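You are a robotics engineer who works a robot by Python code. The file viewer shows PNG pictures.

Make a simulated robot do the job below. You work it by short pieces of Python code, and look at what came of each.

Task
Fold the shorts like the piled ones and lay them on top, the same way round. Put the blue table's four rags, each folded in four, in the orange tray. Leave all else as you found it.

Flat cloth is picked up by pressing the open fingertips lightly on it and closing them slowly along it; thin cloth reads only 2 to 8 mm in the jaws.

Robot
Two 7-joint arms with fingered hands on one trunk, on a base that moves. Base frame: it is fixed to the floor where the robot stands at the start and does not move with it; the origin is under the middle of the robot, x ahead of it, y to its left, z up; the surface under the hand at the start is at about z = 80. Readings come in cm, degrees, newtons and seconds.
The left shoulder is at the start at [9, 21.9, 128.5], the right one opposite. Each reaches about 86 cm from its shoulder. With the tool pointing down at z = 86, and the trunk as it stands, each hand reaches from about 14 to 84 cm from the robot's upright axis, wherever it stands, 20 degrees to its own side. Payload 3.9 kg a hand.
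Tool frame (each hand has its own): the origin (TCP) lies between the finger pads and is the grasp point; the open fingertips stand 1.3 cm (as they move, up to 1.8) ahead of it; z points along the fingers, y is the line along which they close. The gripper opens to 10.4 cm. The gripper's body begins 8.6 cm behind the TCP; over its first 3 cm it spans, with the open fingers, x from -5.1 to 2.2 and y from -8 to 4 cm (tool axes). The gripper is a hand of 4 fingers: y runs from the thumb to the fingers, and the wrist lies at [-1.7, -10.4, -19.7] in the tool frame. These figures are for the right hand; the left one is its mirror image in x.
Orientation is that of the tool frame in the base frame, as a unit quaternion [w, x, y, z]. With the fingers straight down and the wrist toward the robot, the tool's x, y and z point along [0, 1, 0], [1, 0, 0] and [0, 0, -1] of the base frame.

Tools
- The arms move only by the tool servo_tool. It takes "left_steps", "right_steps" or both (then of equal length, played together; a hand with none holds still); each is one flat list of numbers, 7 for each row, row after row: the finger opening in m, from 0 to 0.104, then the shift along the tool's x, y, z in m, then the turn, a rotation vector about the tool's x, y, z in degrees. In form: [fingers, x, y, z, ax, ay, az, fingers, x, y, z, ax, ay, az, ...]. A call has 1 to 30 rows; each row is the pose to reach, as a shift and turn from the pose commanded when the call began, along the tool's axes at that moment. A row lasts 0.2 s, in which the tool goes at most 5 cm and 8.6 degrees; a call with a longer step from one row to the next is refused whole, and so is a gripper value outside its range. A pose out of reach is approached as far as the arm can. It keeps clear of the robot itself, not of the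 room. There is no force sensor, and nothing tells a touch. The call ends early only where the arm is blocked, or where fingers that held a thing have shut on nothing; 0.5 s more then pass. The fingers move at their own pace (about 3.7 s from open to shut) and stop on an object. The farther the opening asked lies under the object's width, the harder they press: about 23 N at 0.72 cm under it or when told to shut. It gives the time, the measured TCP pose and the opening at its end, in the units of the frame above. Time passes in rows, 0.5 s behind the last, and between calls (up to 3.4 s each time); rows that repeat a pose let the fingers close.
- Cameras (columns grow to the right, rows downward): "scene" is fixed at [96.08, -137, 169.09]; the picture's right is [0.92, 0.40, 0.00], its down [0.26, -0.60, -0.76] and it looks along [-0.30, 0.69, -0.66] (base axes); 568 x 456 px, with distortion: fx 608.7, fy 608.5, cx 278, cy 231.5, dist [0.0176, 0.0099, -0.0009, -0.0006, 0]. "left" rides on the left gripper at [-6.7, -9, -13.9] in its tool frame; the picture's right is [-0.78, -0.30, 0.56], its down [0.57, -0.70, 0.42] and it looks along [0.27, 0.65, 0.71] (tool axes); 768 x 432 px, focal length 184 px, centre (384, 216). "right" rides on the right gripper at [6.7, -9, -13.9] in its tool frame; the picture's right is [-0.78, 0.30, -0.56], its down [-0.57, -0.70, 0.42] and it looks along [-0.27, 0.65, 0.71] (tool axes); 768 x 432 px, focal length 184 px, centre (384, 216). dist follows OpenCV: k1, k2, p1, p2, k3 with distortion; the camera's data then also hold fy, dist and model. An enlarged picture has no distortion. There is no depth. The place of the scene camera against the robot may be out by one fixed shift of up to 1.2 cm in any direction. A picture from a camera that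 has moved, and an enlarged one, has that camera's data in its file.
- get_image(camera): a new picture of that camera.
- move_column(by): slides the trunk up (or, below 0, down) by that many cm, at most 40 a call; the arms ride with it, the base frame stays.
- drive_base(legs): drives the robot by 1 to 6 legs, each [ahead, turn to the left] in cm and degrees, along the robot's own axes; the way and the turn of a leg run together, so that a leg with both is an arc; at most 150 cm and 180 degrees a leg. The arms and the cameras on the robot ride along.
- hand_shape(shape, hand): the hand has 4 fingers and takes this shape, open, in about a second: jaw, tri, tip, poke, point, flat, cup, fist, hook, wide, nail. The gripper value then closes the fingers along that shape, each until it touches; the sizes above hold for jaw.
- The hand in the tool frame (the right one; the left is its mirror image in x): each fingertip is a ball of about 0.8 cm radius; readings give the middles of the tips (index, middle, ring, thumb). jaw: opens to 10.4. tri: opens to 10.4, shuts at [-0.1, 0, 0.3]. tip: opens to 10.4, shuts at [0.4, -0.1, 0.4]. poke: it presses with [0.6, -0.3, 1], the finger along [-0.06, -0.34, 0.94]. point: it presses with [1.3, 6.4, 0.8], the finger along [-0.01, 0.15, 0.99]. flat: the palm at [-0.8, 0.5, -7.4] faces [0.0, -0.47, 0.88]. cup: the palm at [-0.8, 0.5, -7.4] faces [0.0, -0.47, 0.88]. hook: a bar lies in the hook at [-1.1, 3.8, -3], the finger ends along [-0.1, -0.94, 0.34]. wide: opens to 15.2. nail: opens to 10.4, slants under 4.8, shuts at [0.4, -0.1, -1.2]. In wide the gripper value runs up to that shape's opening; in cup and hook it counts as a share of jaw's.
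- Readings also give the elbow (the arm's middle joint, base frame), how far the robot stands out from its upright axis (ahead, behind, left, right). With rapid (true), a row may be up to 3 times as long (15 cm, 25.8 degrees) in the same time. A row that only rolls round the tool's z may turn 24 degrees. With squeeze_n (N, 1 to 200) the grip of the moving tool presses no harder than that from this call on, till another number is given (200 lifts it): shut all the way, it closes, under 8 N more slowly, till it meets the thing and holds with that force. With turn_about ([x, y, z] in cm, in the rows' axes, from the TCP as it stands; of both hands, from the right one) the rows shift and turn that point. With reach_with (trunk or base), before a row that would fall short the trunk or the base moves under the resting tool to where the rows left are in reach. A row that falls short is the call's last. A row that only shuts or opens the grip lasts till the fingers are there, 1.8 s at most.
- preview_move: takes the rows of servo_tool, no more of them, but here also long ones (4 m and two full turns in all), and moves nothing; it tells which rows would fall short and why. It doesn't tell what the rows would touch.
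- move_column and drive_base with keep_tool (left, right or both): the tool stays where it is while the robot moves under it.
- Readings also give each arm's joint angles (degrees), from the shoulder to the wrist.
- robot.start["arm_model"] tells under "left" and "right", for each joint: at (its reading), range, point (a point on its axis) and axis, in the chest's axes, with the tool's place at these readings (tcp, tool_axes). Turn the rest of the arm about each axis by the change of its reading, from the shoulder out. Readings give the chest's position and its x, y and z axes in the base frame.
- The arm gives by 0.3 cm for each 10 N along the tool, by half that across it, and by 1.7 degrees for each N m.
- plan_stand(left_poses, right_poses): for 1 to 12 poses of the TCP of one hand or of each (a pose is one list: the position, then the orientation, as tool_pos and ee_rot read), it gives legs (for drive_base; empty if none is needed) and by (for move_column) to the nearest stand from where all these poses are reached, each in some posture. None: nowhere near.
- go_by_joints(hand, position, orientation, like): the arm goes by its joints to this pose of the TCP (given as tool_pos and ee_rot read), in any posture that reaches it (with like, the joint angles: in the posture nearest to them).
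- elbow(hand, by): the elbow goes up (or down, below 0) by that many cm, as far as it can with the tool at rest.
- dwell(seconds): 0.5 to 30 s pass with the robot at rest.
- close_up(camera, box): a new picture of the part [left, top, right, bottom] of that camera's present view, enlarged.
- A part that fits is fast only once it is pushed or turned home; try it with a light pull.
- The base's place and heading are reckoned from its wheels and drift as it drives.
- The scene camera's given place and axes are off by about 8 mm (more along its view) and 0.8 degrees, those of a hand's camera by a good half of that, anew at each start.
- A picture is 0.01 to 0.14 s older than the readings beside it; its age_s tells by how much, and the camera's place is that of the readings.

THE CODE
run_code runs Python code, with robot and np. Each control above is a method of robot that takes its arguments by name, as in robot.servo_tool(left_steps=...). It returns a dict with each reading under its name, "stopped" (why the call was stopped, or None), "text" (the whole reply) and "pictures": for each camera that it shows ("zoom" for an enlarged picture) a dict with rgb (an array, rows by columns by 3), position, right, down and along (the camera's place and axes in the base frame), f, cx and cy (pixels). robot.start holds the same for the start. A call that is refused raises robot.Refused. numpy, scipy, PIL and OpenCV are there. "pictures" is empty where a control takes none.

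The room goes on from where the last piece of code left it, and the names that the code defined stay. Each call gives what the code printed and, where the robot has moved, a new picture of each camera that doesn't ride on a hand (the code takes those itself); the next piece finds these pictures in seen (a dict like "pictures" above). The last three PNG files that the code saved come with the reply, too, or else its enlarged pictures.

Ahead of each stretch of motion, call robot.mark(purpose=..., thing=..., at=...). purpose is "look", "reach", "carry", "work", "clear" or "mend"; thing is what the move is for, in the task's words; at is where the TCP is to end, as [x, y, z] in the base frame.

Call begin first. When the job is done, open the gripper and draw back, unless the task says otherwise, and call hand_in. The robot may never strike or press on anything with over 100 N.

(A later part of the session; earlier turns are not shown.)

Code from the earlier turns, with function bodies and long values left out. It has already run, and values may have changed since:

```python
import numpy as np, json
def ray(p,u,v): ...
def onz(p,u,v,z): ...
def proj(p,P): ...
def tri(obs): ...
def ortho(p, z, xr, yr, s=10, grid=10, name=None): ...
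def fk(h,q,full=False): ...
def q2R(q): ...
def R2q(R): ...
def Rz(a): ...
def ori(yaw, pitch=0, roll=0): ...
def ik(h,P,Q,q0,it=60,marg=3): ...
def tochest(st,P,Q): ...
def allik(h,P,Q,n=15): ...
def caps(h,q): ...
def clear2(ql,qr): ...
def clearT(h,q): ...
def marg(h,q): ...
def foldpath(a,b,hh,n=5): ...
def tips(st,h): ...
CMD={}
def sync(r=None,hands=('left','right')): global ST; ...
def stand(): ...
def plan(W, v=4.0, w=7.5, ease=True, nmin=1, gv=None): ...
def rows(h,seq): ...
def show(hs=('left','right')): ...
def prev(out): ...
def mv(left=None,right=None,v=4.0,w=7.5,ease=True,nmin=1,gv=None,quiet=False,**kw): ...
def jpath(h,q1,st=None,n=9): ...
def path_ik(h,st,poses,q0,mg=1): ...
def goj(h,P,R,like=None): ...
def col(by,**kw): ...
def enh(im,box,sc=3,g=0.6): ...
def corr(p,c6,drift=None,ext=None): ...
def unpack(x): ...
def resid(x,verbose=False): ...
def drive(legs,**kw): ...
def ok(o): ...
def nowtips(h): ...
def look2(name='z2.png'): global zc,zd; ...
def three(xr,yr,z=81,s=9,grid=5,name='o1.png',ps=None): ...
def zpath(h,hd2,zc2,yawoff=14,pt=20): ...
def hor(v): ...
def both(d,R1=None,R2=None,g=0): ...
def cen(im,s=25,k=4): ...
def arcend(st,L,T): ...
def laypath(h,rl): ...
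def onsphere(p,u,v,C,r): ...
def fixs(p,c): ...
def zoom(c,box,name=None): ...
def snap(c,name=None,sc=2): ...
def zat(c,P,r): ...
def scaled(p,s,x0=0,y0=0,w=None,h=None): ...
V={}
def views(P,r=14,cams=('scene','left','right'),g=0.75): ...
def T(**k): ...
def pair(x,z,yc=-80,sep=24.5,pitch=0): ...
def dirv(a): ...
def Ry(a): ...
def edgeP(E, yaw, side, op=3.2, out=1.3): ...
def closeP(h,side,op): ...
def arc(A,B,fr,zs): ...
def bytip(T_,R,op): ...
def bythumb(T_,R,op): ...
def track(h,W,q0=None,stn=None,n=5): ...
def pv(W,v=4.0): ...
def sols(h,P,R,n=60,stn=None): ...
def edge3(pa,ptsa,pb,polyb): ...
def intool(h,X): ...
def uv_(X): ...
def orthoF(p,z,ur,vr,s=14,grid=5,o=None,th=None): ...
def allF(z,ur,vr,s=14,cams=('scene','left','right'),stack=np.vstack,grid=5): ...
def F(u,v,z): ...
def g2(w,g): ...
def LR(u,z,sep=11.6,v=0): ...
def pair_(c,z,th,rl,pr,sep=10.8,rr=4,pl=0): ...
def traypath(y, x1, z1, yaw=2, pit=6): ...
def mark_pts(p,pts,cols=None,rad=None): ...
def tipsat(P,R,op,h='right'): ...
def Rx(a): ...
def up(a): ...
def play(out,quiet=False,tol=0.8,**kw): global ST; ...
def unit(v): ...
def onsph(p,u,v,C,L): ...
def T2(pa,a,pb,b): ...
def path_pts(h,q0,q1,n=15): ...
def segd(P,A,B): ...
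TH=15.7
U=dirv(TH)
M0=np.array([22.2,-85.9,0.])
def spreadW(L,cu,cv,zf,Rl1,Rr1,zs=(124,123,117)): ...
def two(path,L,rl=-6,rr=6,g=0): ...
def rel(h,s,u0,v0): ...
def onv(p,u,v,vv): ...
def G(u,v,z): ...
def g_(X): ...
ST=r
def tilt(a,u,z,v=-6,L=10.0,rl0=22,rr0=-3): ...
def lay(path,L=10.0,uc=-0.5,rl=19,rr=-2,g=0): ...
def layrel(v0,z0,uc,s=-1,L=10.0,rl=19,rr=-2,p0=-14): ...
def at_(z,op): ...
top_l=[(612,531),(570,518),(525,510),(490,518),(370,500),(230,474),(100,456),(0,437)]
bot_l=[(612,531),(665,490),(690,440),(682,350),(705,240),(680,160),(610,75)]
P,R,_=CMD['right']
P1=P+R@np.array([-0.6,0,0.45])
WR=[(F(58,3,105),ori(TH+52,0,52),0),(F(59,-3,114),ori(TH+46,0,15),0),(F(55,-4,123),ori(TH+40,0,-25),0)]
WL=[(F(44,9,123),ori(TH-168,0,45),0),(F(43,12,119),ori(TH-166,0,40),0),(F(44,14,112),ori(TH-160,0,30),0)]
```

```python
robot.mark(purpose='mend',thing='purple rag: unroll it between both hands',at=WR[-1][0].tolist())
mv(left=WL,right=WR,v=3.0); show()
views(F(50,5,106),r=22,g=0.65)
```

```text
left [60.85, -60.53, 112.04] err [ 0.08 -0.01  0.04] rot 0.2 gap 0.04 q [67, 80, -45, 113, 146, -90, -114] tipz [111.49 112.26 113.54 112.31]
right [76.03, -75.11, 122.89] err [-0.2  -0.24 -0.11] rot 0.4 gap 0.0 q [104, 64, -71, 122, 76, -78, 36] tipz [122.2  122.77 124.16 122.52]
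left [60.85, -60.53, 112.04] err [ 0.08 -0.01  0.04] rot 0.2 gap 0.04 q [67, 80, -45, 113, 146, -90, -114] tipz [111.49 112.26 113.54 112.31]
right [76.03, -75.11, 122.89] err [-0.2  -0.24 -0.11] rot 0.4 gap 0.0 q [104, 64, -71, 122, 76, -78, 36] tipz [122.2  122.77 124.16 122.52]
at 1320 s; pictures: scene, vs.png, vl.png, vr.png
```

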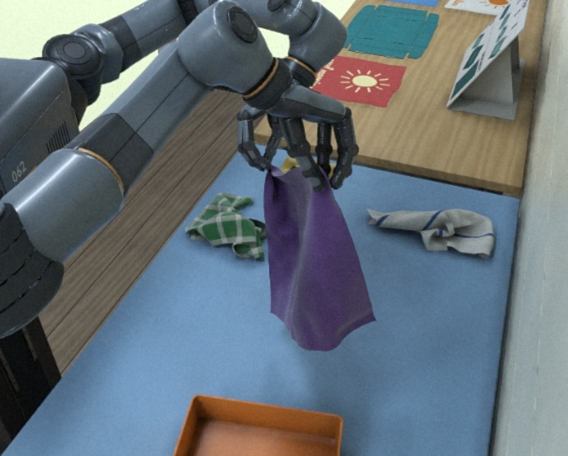

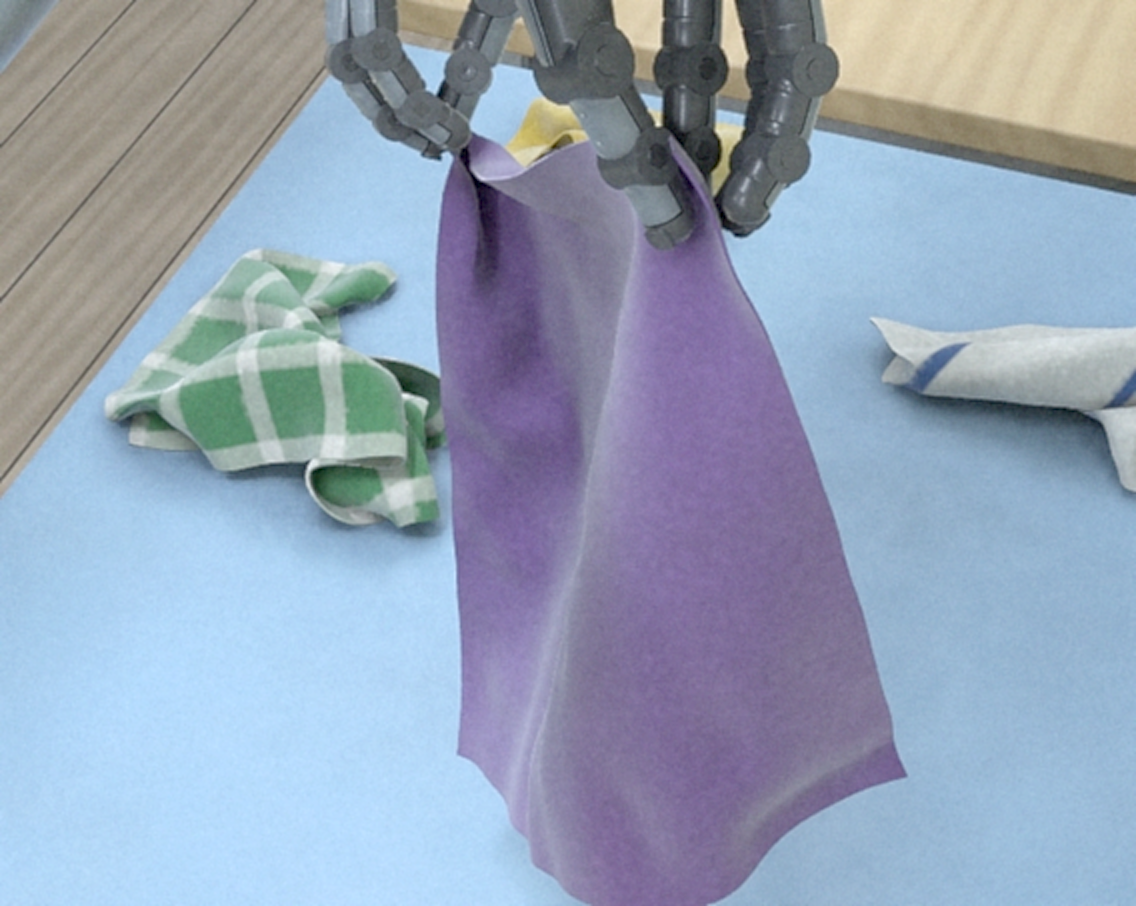

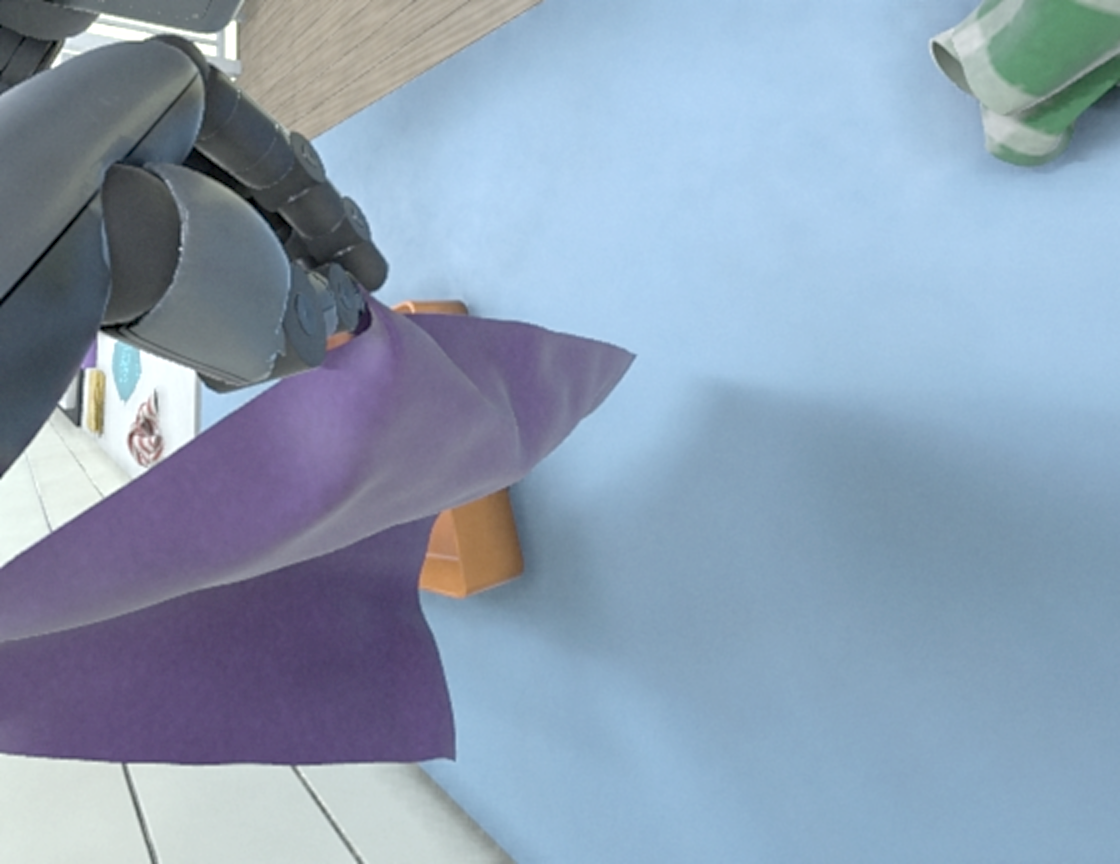

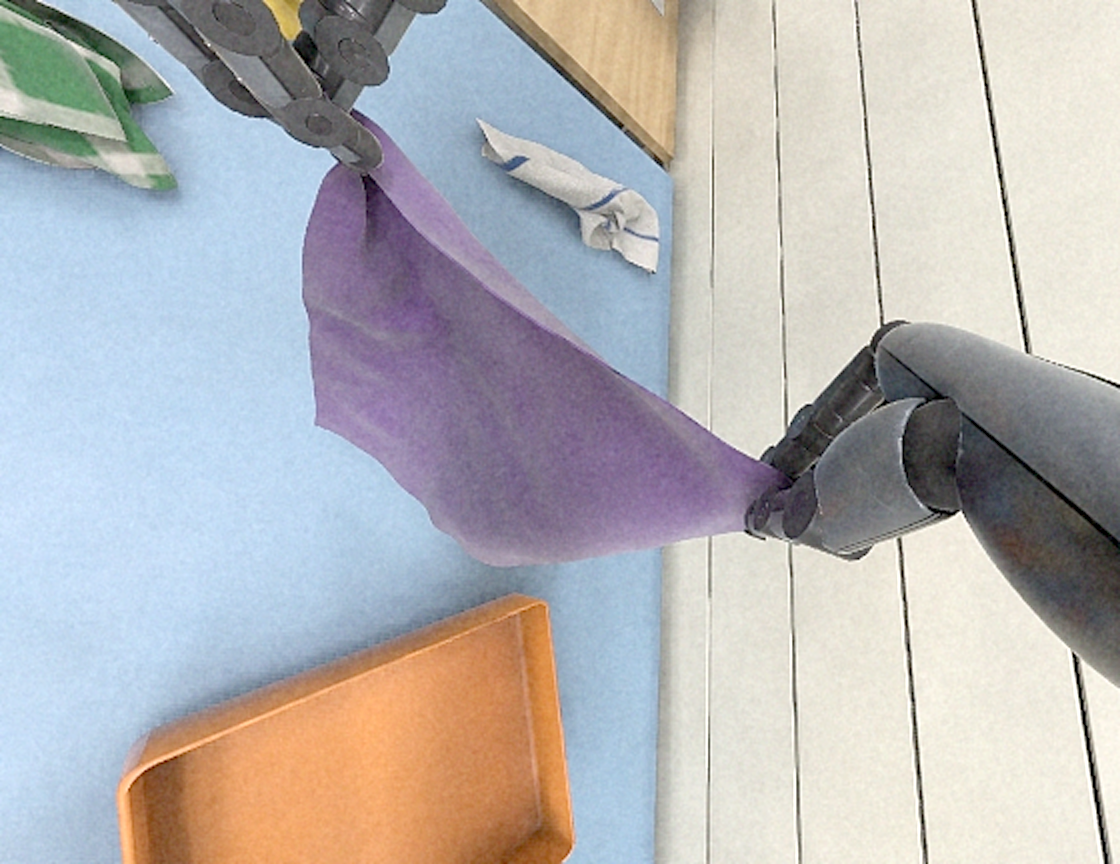

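```python
WR=[(F(52,-3,124),ori(TH+40,0,-45),0)]
WL=[(F(48,12.5,106),ori(TH-150,0,22),0)]
WL2=[(F(48.3,13,106),ori(TH-150,0,22),3.2),(F(49,18,109),ori(TH-135,0,10),3.2),(F(54,22,106),ori(TH-90,0,-25),3.2),(F(56,21,103),ori(TH-55,0,-55),3.2)]
track('left',WL+WL2)
```

```text
left [ 65. -61. 106.] [  57   66  -39  109  128  -91 -100] 0.0
left [ 65. -60. 106.] [  57   66  -38  108  128  -92 -100] 0.0
left [ 65. -55. 109.] [ 62  72 -41 105 131 -95 -85] 0.0
left [ 68. -50. 106.] [ 69  63 -52  78 130 -98 -46] 0.0
left [ 70. -51. 103.] [ 51  54 -33  67 130 -94 -14] 0.0
at 1320 s; pictures: none, as the robot has not moved
```

```python
robot.mark(purpose='mend',thing='purple rag: let go of the twisted corner to re-grip it',at=WL2[-1][0].tolist())
mv(left=WL,right=WR,v=3.0,quiet=True)
mv(left=WL2); show()
views(F(53,0,100),r=20,g=0.65)
```

```text
left [70.51, -50.59, 103.07] err [ 0.08 -0.06  0.07] rot 0.4 gap 3.2 q [63, 61, -55, 64, 145, -89, -21] tipz [103.55 101.89 100.37 102.92]
left [70.51, -50.59, 103.07] err [ 0.08 -0.06  0.07] rot 0.4 gap 3.2 q [63, 61, -55, 64, 145, -89, -21] tipz [103.55 101.89 100.37 102.92]
right [72.86, -74.98, 123.91] err [-0.21 -0.26 -0.09] rot 0.4 gap 0.0 q [111, 59, -77, 129, 64, -90, 40] tipz [123.12 124.21 125.97 123.7 ]
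at 1328 s; pictures: scene, vs.png, vl.png, vr.png
```

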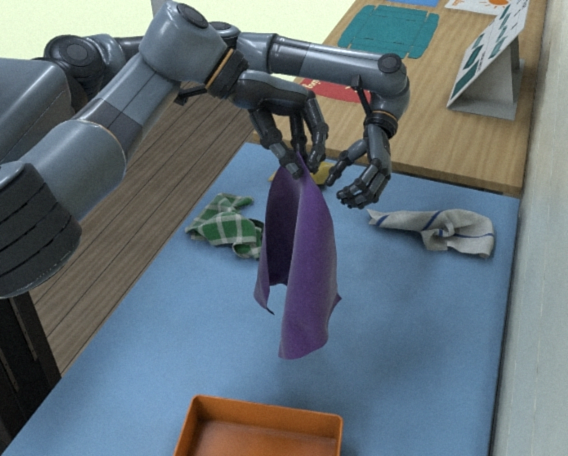

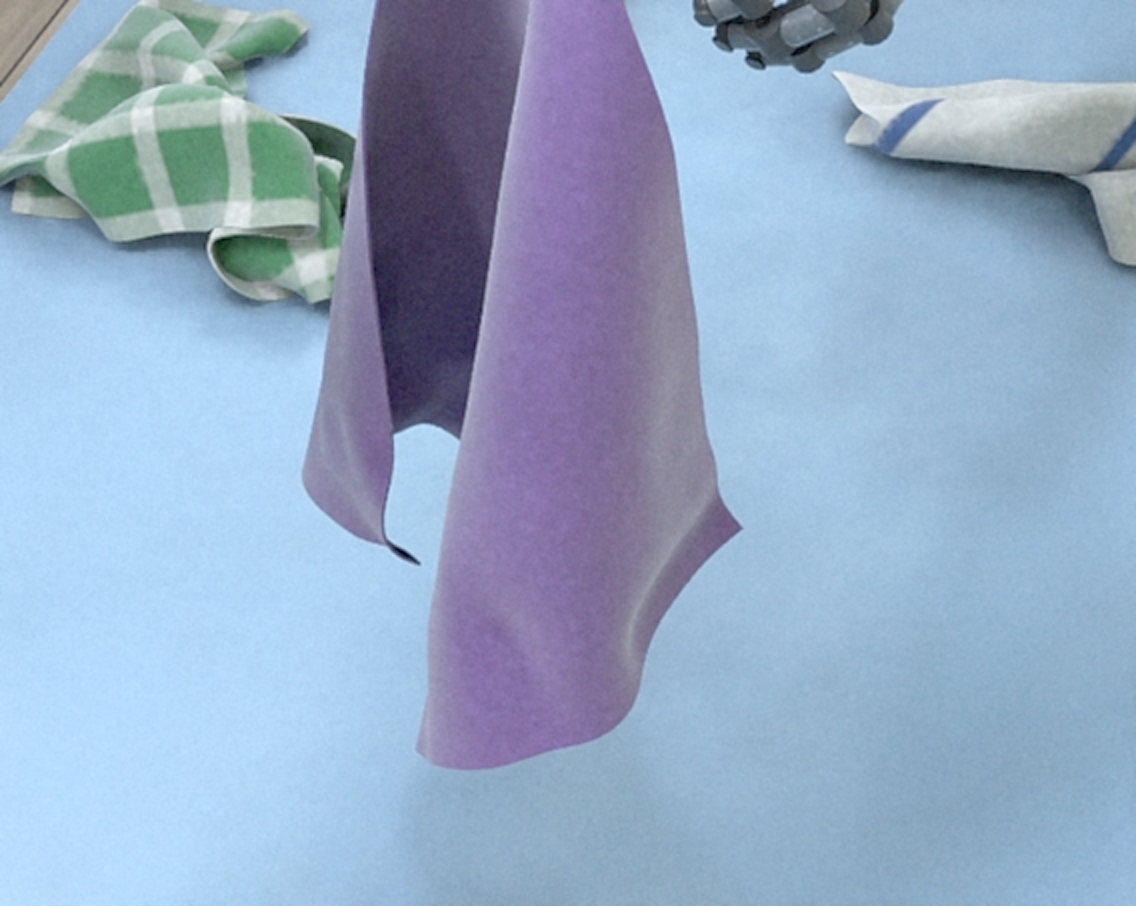

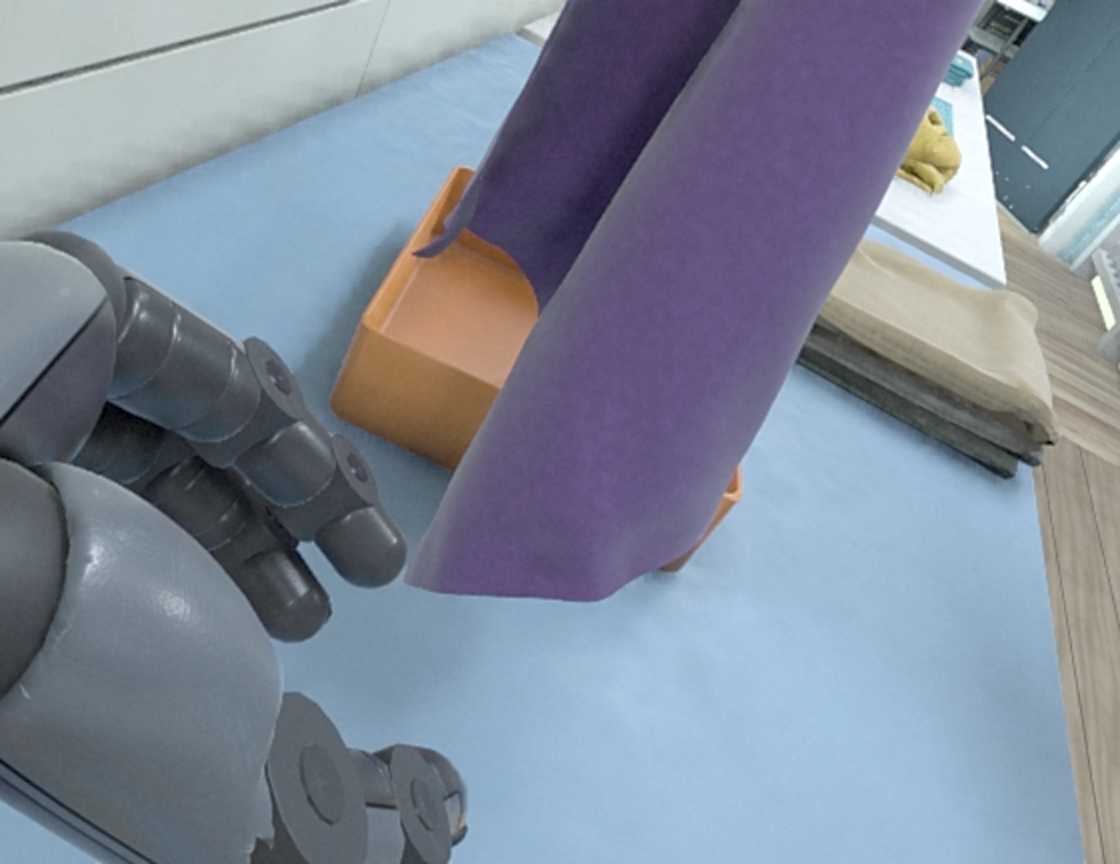

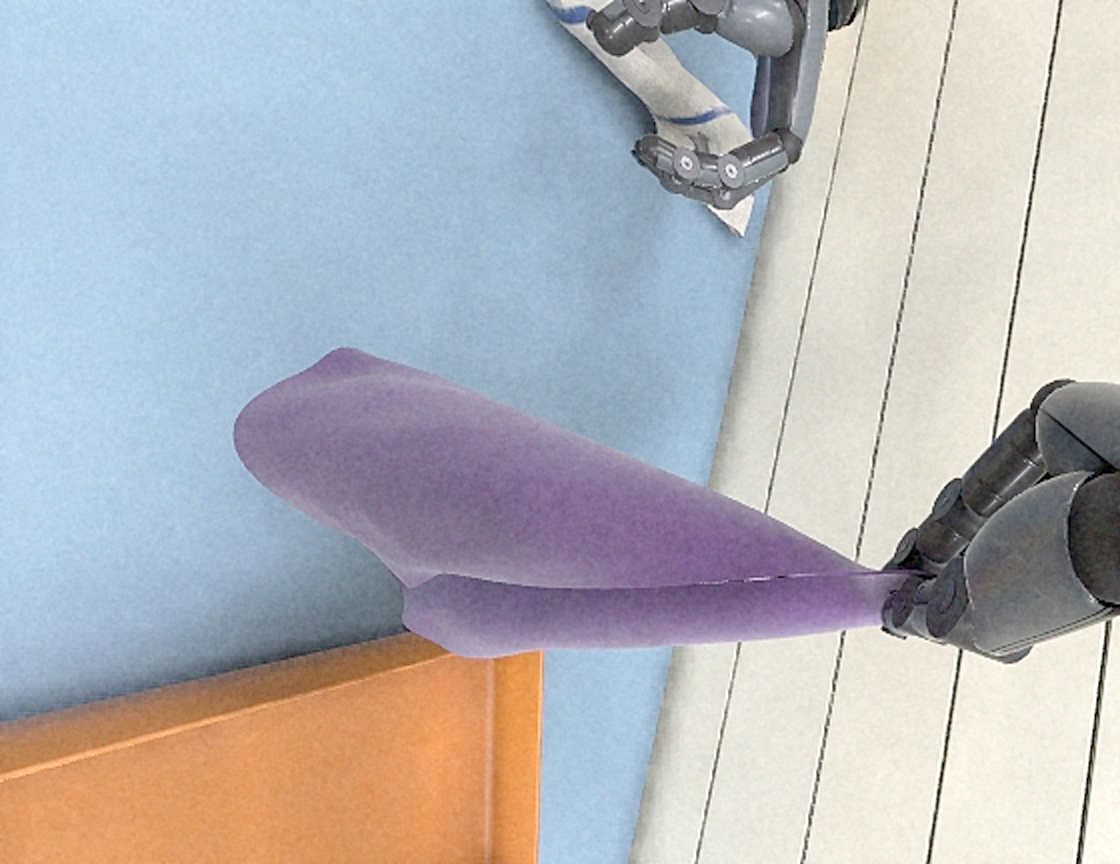

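```python
X=T(s=(743,529),l=(412,254)); print(uv_(X))
views(X+up(1.5),r=7,g=0.65,cams=('scene','left'))
```

```text
[ 80.5 -73.5  98.5] [0.12 0.12]
[59.4 -3.8 98.5]
at 1332 s; pictures: vs.png, vl.png
```

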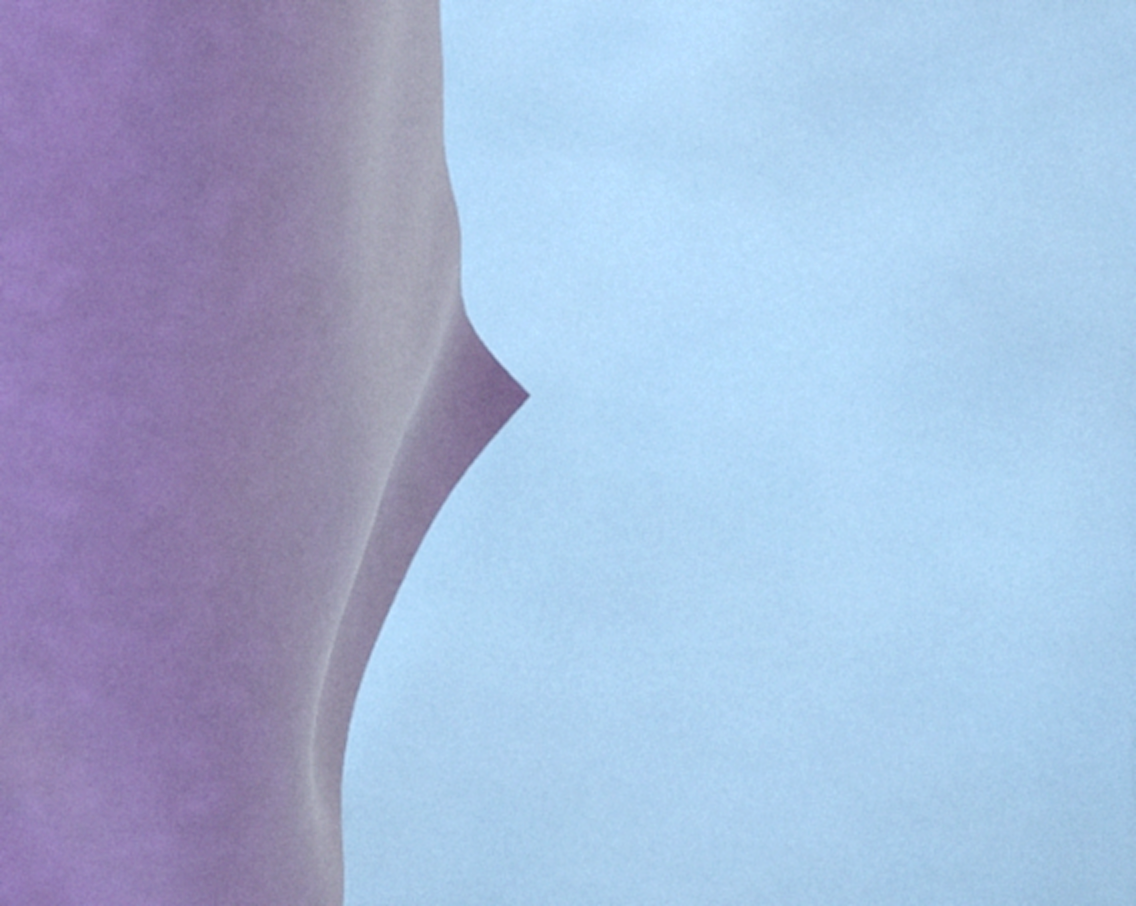

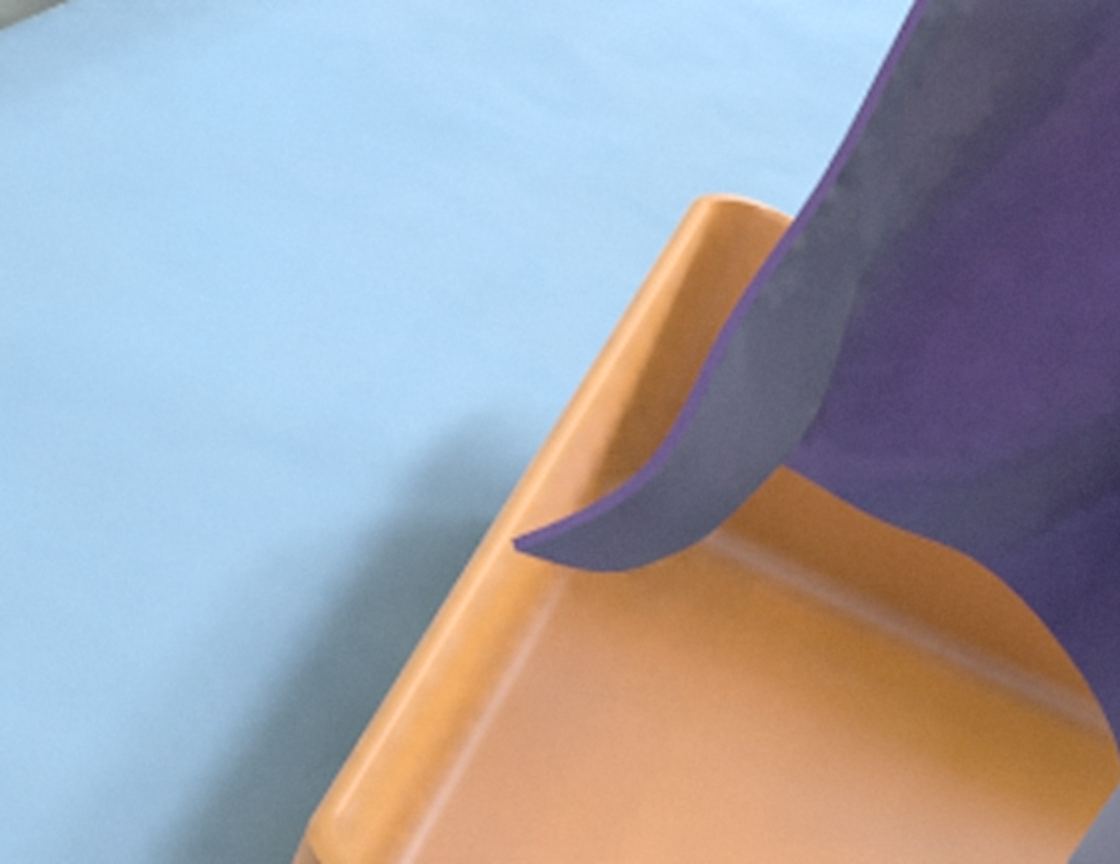

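```python
C=T(s=(530,396),l=(512,544)); print('C',uv_(C))
top_l=[(512,544),(580,513),(645,470),(690,400),(730,315),(790,228),(850,130),(915,0)]
bot_l=[(512,544),(570,566),(620,572),(680,555),(725,525),(782,466),(815,415),(850,300)]
for X,e in edge3(V['s'],[(490,353),(465,310),(461,240),(445,150),(440,10)],V['l'],top_l): print('top',uv_(X),round(e,2))
for X,e in edge3(V['s'],[(490,442),(445,500),(405,575),(365,670),(343,770)],V['l'],bot_l): print('bot',uv_(X),round(e,2))
for X,e in edge3(V['l'],top_l[1:6],V['s'],[(530,396),(490,353),(465,310),(461,240),(445,150),(440,10)]): print('top2',uv_(X),round(e,2))
print(uv_(V['l']['position']))
```

```text
[ 79.9 -72.4  99.3] [0.17 0.17]
C [59.2 -2.6 99.3]
top [ 58.5  -3.1 100.4] 0.0
top [ 58.1  -4.9 103. ] 0.0
top [ 58.   -5.2 104.4] 0.02
top [ 57.9  -4.1 104.8] 0.14
top [ 57.8  -2.4 105.3] 0.22
bot [58.6 -3.2 99.1] 0.0
bot [58.1 -4.1 99. ] 0.0
bot [57.7 -5.3 98.9] 0.0
bot [57.4 -7.1 99.2] 0.0
bot [57.3 -8.5 99.1] 0.04
top2 [58.9 -2.8 99.7] 0.0
top2 [ 58.5  -3.  100.3] 0.0
top2 [ 58.4  -3.4 100.9] 0.0
top2 [ 58.4  -4.  101.6] 0.0
top2 [ 58.2  -4.4 102.4] 0.0
[ 57.4  32.9 116.8]
at 1332 s; pictures: none, as the robot has not moved
```

```python
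Rq=ori(TH-25,0,-70); Pq=F(58.1,-4.6,100.4)
W=[(F(60,9,103.5),ori(TH-35,0,-65),3.2),(Pq-5.5*Rq[:,2],Rq,3.2)]
track('left',W+[(Pq,Rq,3.2)])
robot.mark(purpose='reach',thing='purple rag: second corner',at=Pq.tolist())
mv(left=W); show(['left'])
views(F(58.5,-3.5,100.5),r=7,g=0.65,cams=('scene','left'))
```

```text
left [ 78. -61. 104.] [ 41  42 -21  81 115 -72  11] 0.0
left [ 80. -70. 102.] [ 34  30 -20  92  96 -59  26] 0.0
left [ 79. -75. 100.] [ 31  26 -23  95  89 -55  29] 0.0
left [80.31, -69.59, 102.26] err [ 0.1  -0.08 -0.02] rot 0.2 gap 3.2 q [56, 54, -54, 89, 138, -37, 9] tipz [102.96 101.07  99.18 102.17]
left [80.31, -69.59, 102.26] err [ 0.1  -0.08 -0.02] rot 0.2 gap 3.2 q [56, 54, -54, 89, 138, -37, 9] tipz [102.96 101.07  99.18 102.17]
at 1335 s; pictures: scene, vs.png, vl.png
```

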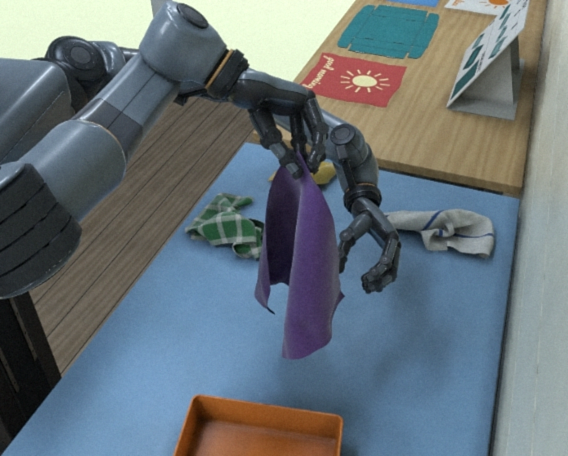

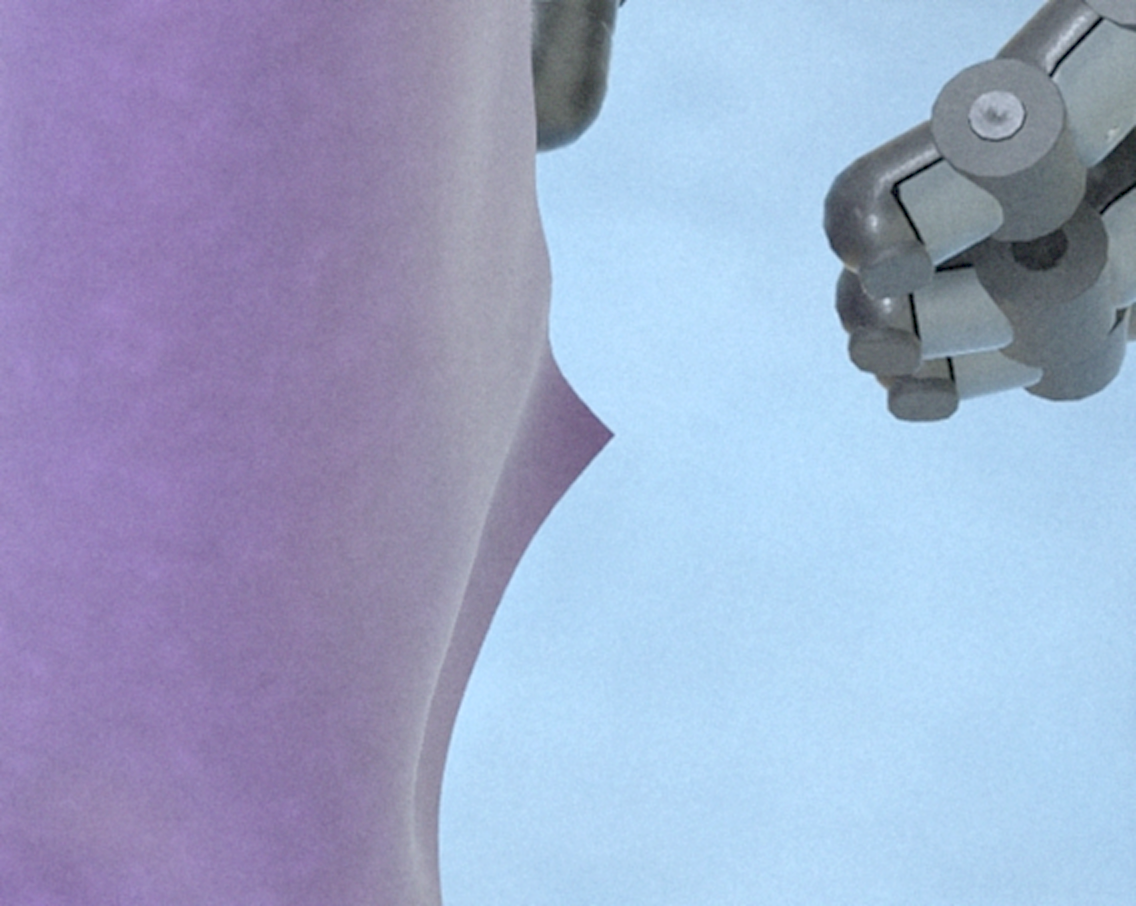

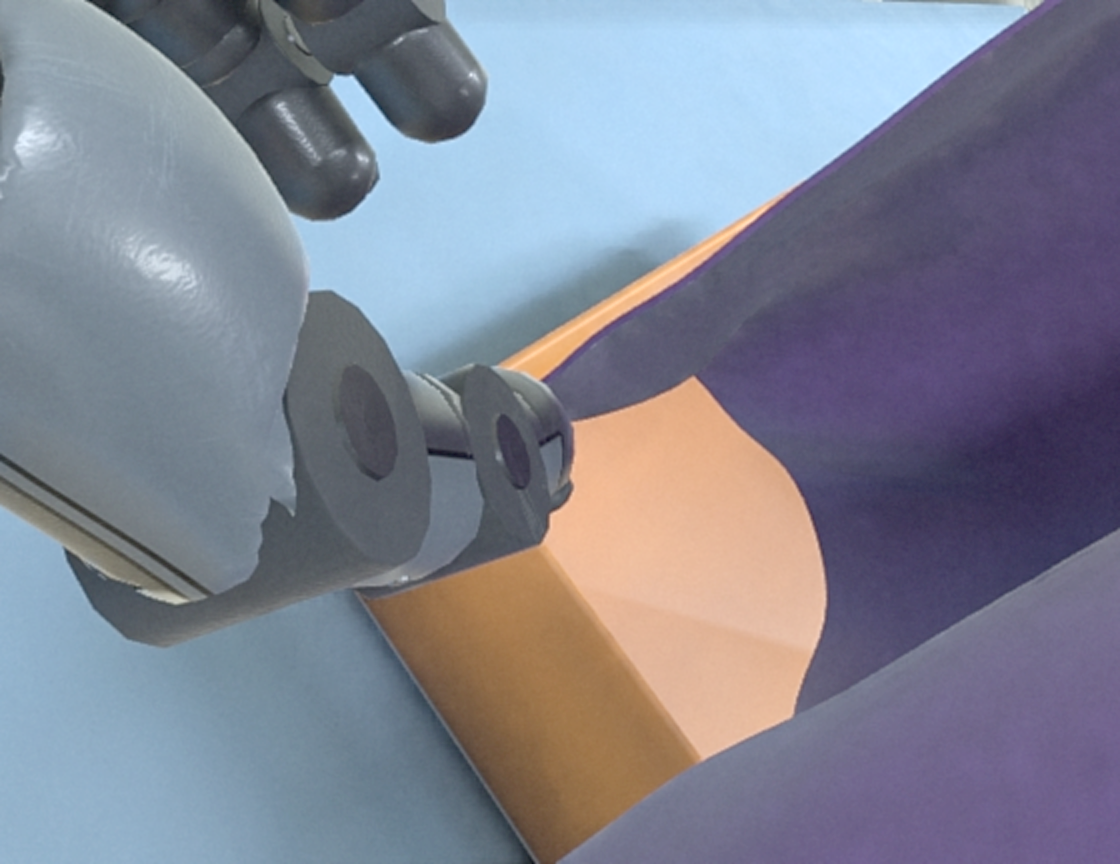

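```python
views(F(58.5,-3.5,100.5),r=7,g=0.65,cams=('scene','left'))
for vv in (-2.5,-3.5,-4.5):
    x=onv(V['s'],614,435,vv); print(x,intool('left',F(*x)).round(1),proj(V['l'],F(*x)).round())
```

```text
[59.1 -2.5 99.7] [1.5 0.  3.6] [466. 379.]
[ 59.1  -3.5 100.7] [0.2 0.4 4.1] [543. 318.]
[ 59.1  -4.5 101.7] [-1.   0.9  4.6] [617. 259.]
at 1340 s; pictures: vs.png, vl.png
```

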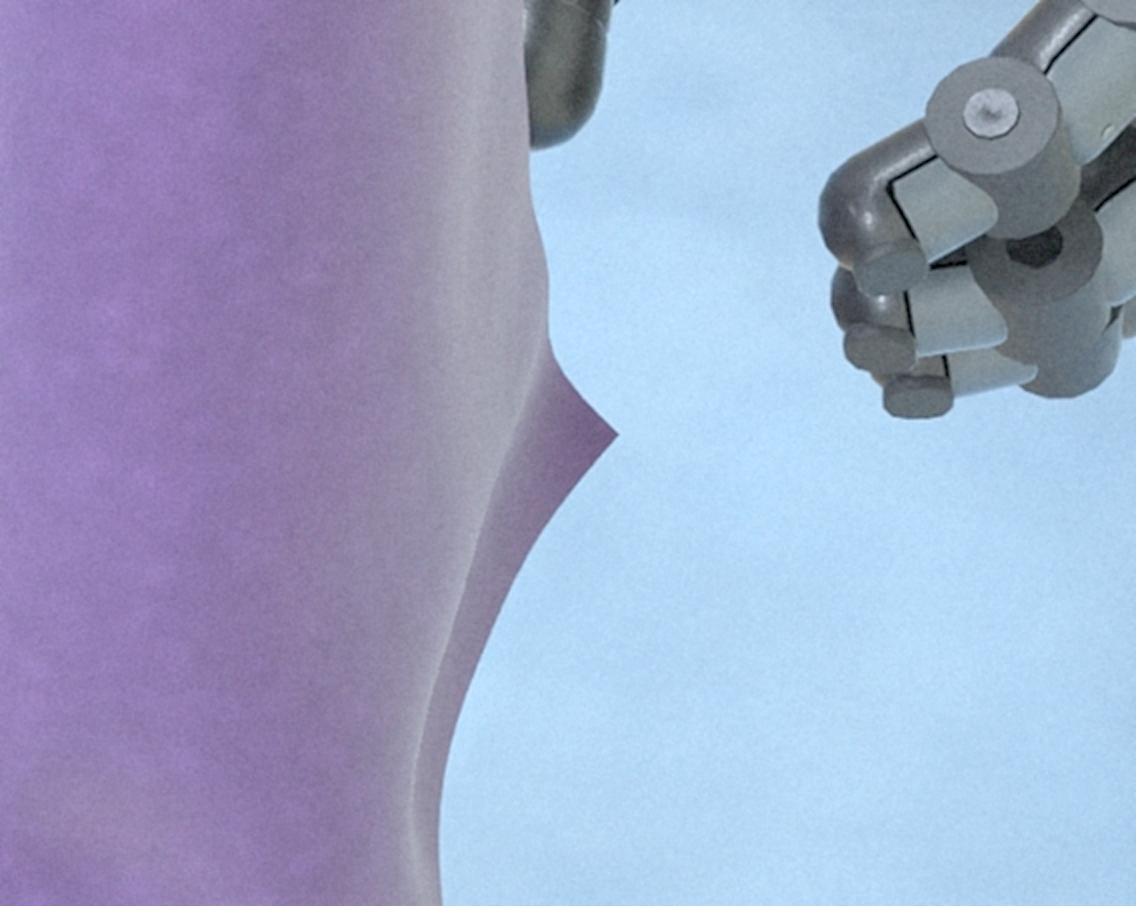

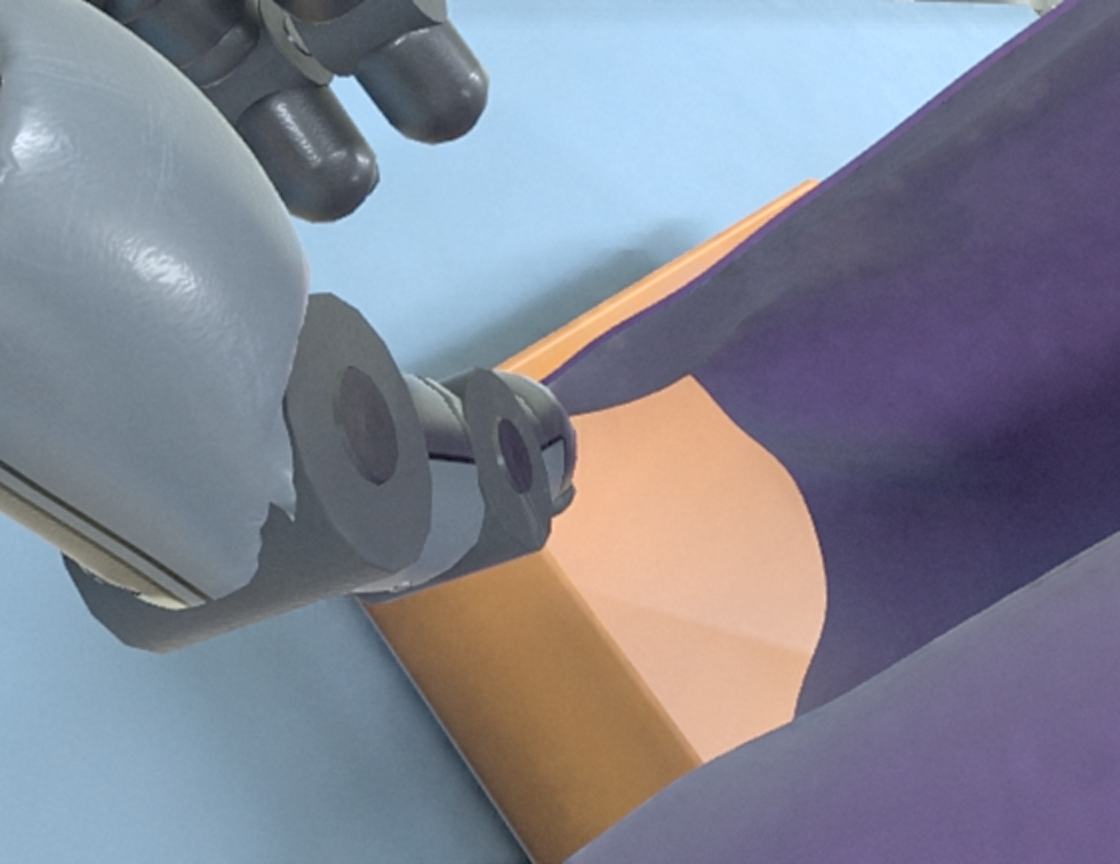

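```python
P,R,_=CMD['left']
mv(left=[(P+R@np.array([-0.1,0.0,4.8]),R,3.2)],v=2.0); show(['left'])
views(F(58.5,-3.5,100.5),r=6,g=0.65,cams=('scene','left'))
```

```text
left [79.51, -74.09, 100.75] err [ 0.03 -0.1   0.02] rot 0.3 gap 3.2 q [56, 51, -58, 93, 135, -30, 12] tipz [101.45  99.56  97.67 100.66]
left [79.51, -74.09, 100.75] err [ 0.03 -0.1   0.02] rot 0.3 gap 3.2 q [56, 51, -58, 93, 135, -30, 12] tipz [101.45  99.56  97.67 100.66]
at 1345 s; pictures: scene, vs.png, vl.png
```

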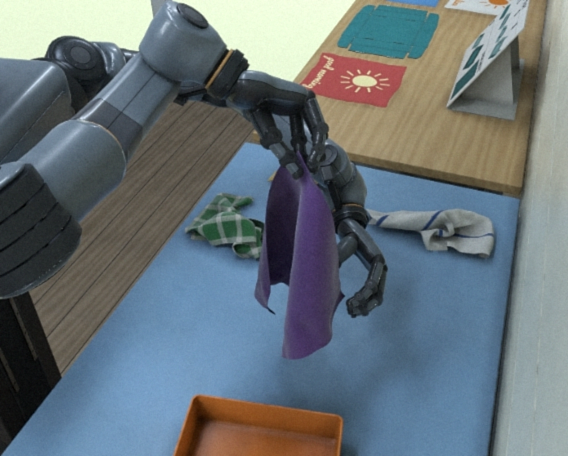

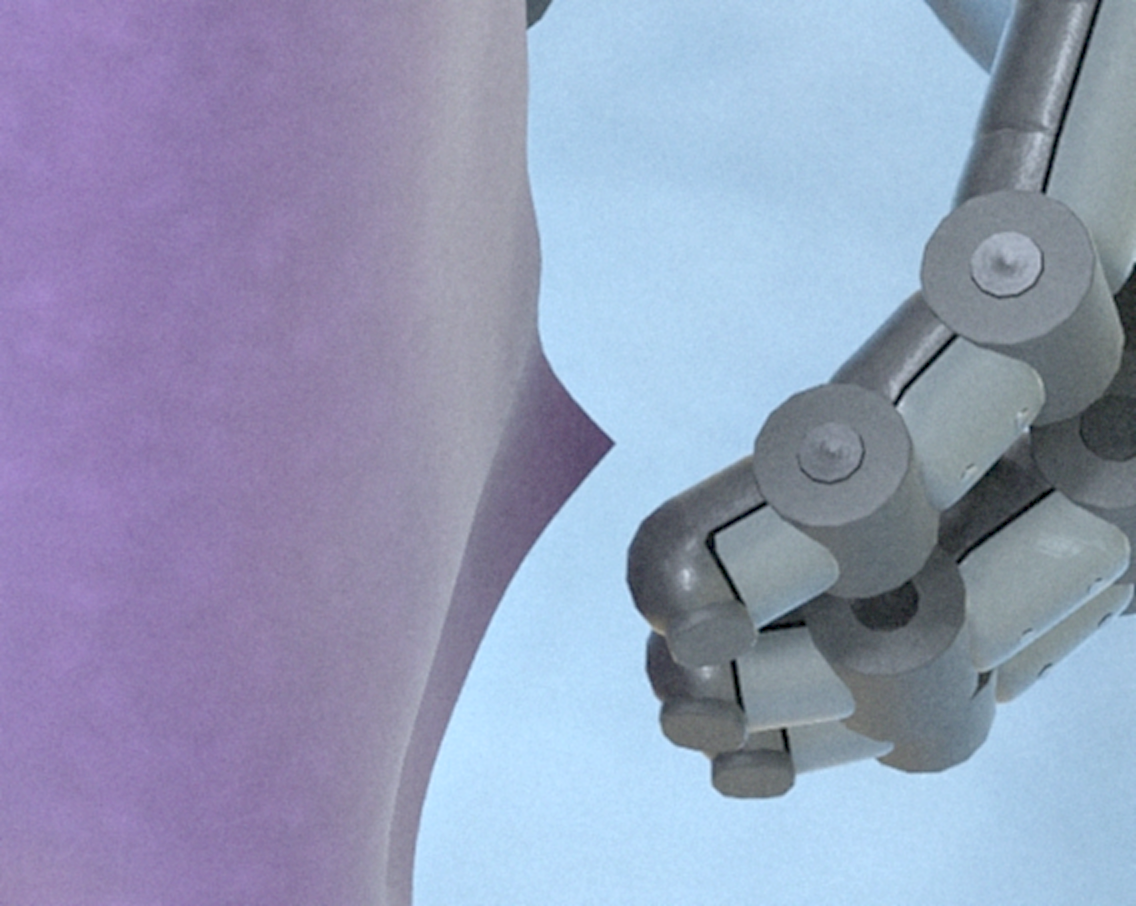

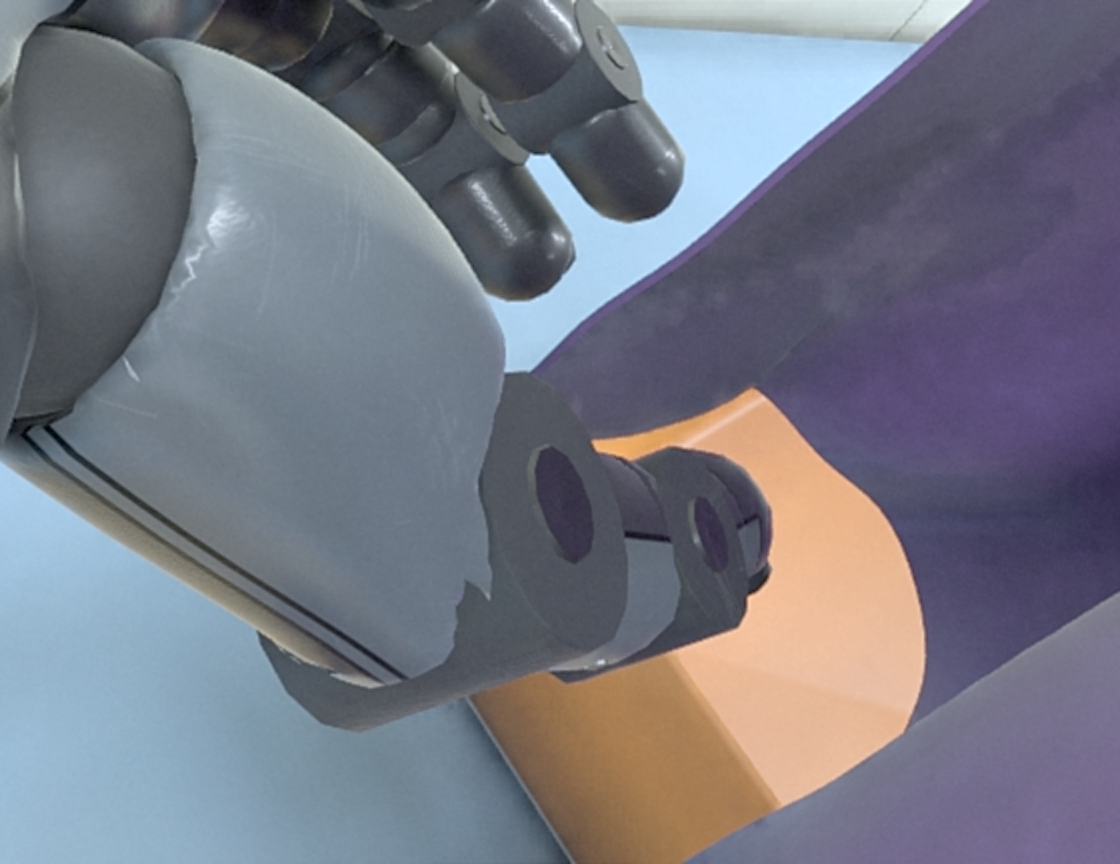

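```python
def onu(p,a,b,uu):
    o_,d_=ray(p,a,b); t=(uu-(o_-M0)@U)/(d_@U); return o_+d_*t
for X,e in edge3(V['l'],[(535,373),(590,318),(680,257),(780,167)],V['s'],[(615,443),(575,398),(540,335),(541,260),(528,170),(526,30)]): print('top',uv_(X),intool('left',X).round(1),round(e,2))
for X,e in edge3(V['l'],[(595,440),(680,425),(750,388)],V['s'],[(615,443),(560,505),(510,580),(460,690),(425,800),(413,900)]): print('bot',uv_(X),intool('left',X).round(1),round(e,2))
Xi=T(l=(628,163),s=(695,570)); print(intool('left',Xi).round(2),ST['left_fingertips'][0])
```

```text
top [ 57.9  -0.8 102.4] [-0.6 -1.8 -3.1] 0.0
top [ 58.5  -3.5 101.3] [-0.3 -0.1 -0.8] 0.0
top [ 57.8  -1.8 104. ] [-2.4 -1.4 -2.8] 0.0
top [ 58.6  -5.6 103.3] [-2.9  0.9  0.4] 0.0
bot [57.8 -5.  98.8] [ 1.4 -0.1  1.7] 0.0
bot [57.5 -7.  98.5] [1.1 0.4 3.7] 0.0
bot [57.4 -8.3 99. ] [0.2 0.9 4.6] 0.07
[ 81.6 -75.3 101.5] [0.19 0.19]
[-1.01  2.29  0.6 ] [-0.91, 2.37, 0.45]
at 1345 s; pictures: none, as the robot has not moved
```

```python
P,R,_=CMD['left']
mv(left=[(P+R@np.array([-0.55,0.1,0.6]),R,2.2),(None,None,0),(None,None,0)],gv=0.55); show()
print(np.linalg.norm(CMD['left'][0]-CMD['right'][0]))
views(F(58.5,-3.5,100.5),r=6,g=0.65,cams=('scene','left'))
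```

```text
left [79.46, -74.79, 101.0] err [ 0.   -0.04 -0.05] rot 0.3 gap 0.64 q [58, 52, -60, 94, 136, -28, 12] tipz [101.66  99.84  98.19 101.09]
left [79.46, -74.79, 101.0] err [ 0.   -0.04 -0.05] rot 0.3 gap 0.64 q [58, 52, -60, 94, 136, -28, 12] tipz [101.66  99.84  98.19 101.09]
right [72.88, -74.99, 123.89] err [-0.19 -0.27 -0.11] rot 0.4 gap 0.0 q [111, 59, -77, 129, 64, -90, 40] tipz [123.1  124.19 125.95 123.68]
23.826032318749487
at 1353 s; pictures: scene, vs.png, vl.png
```

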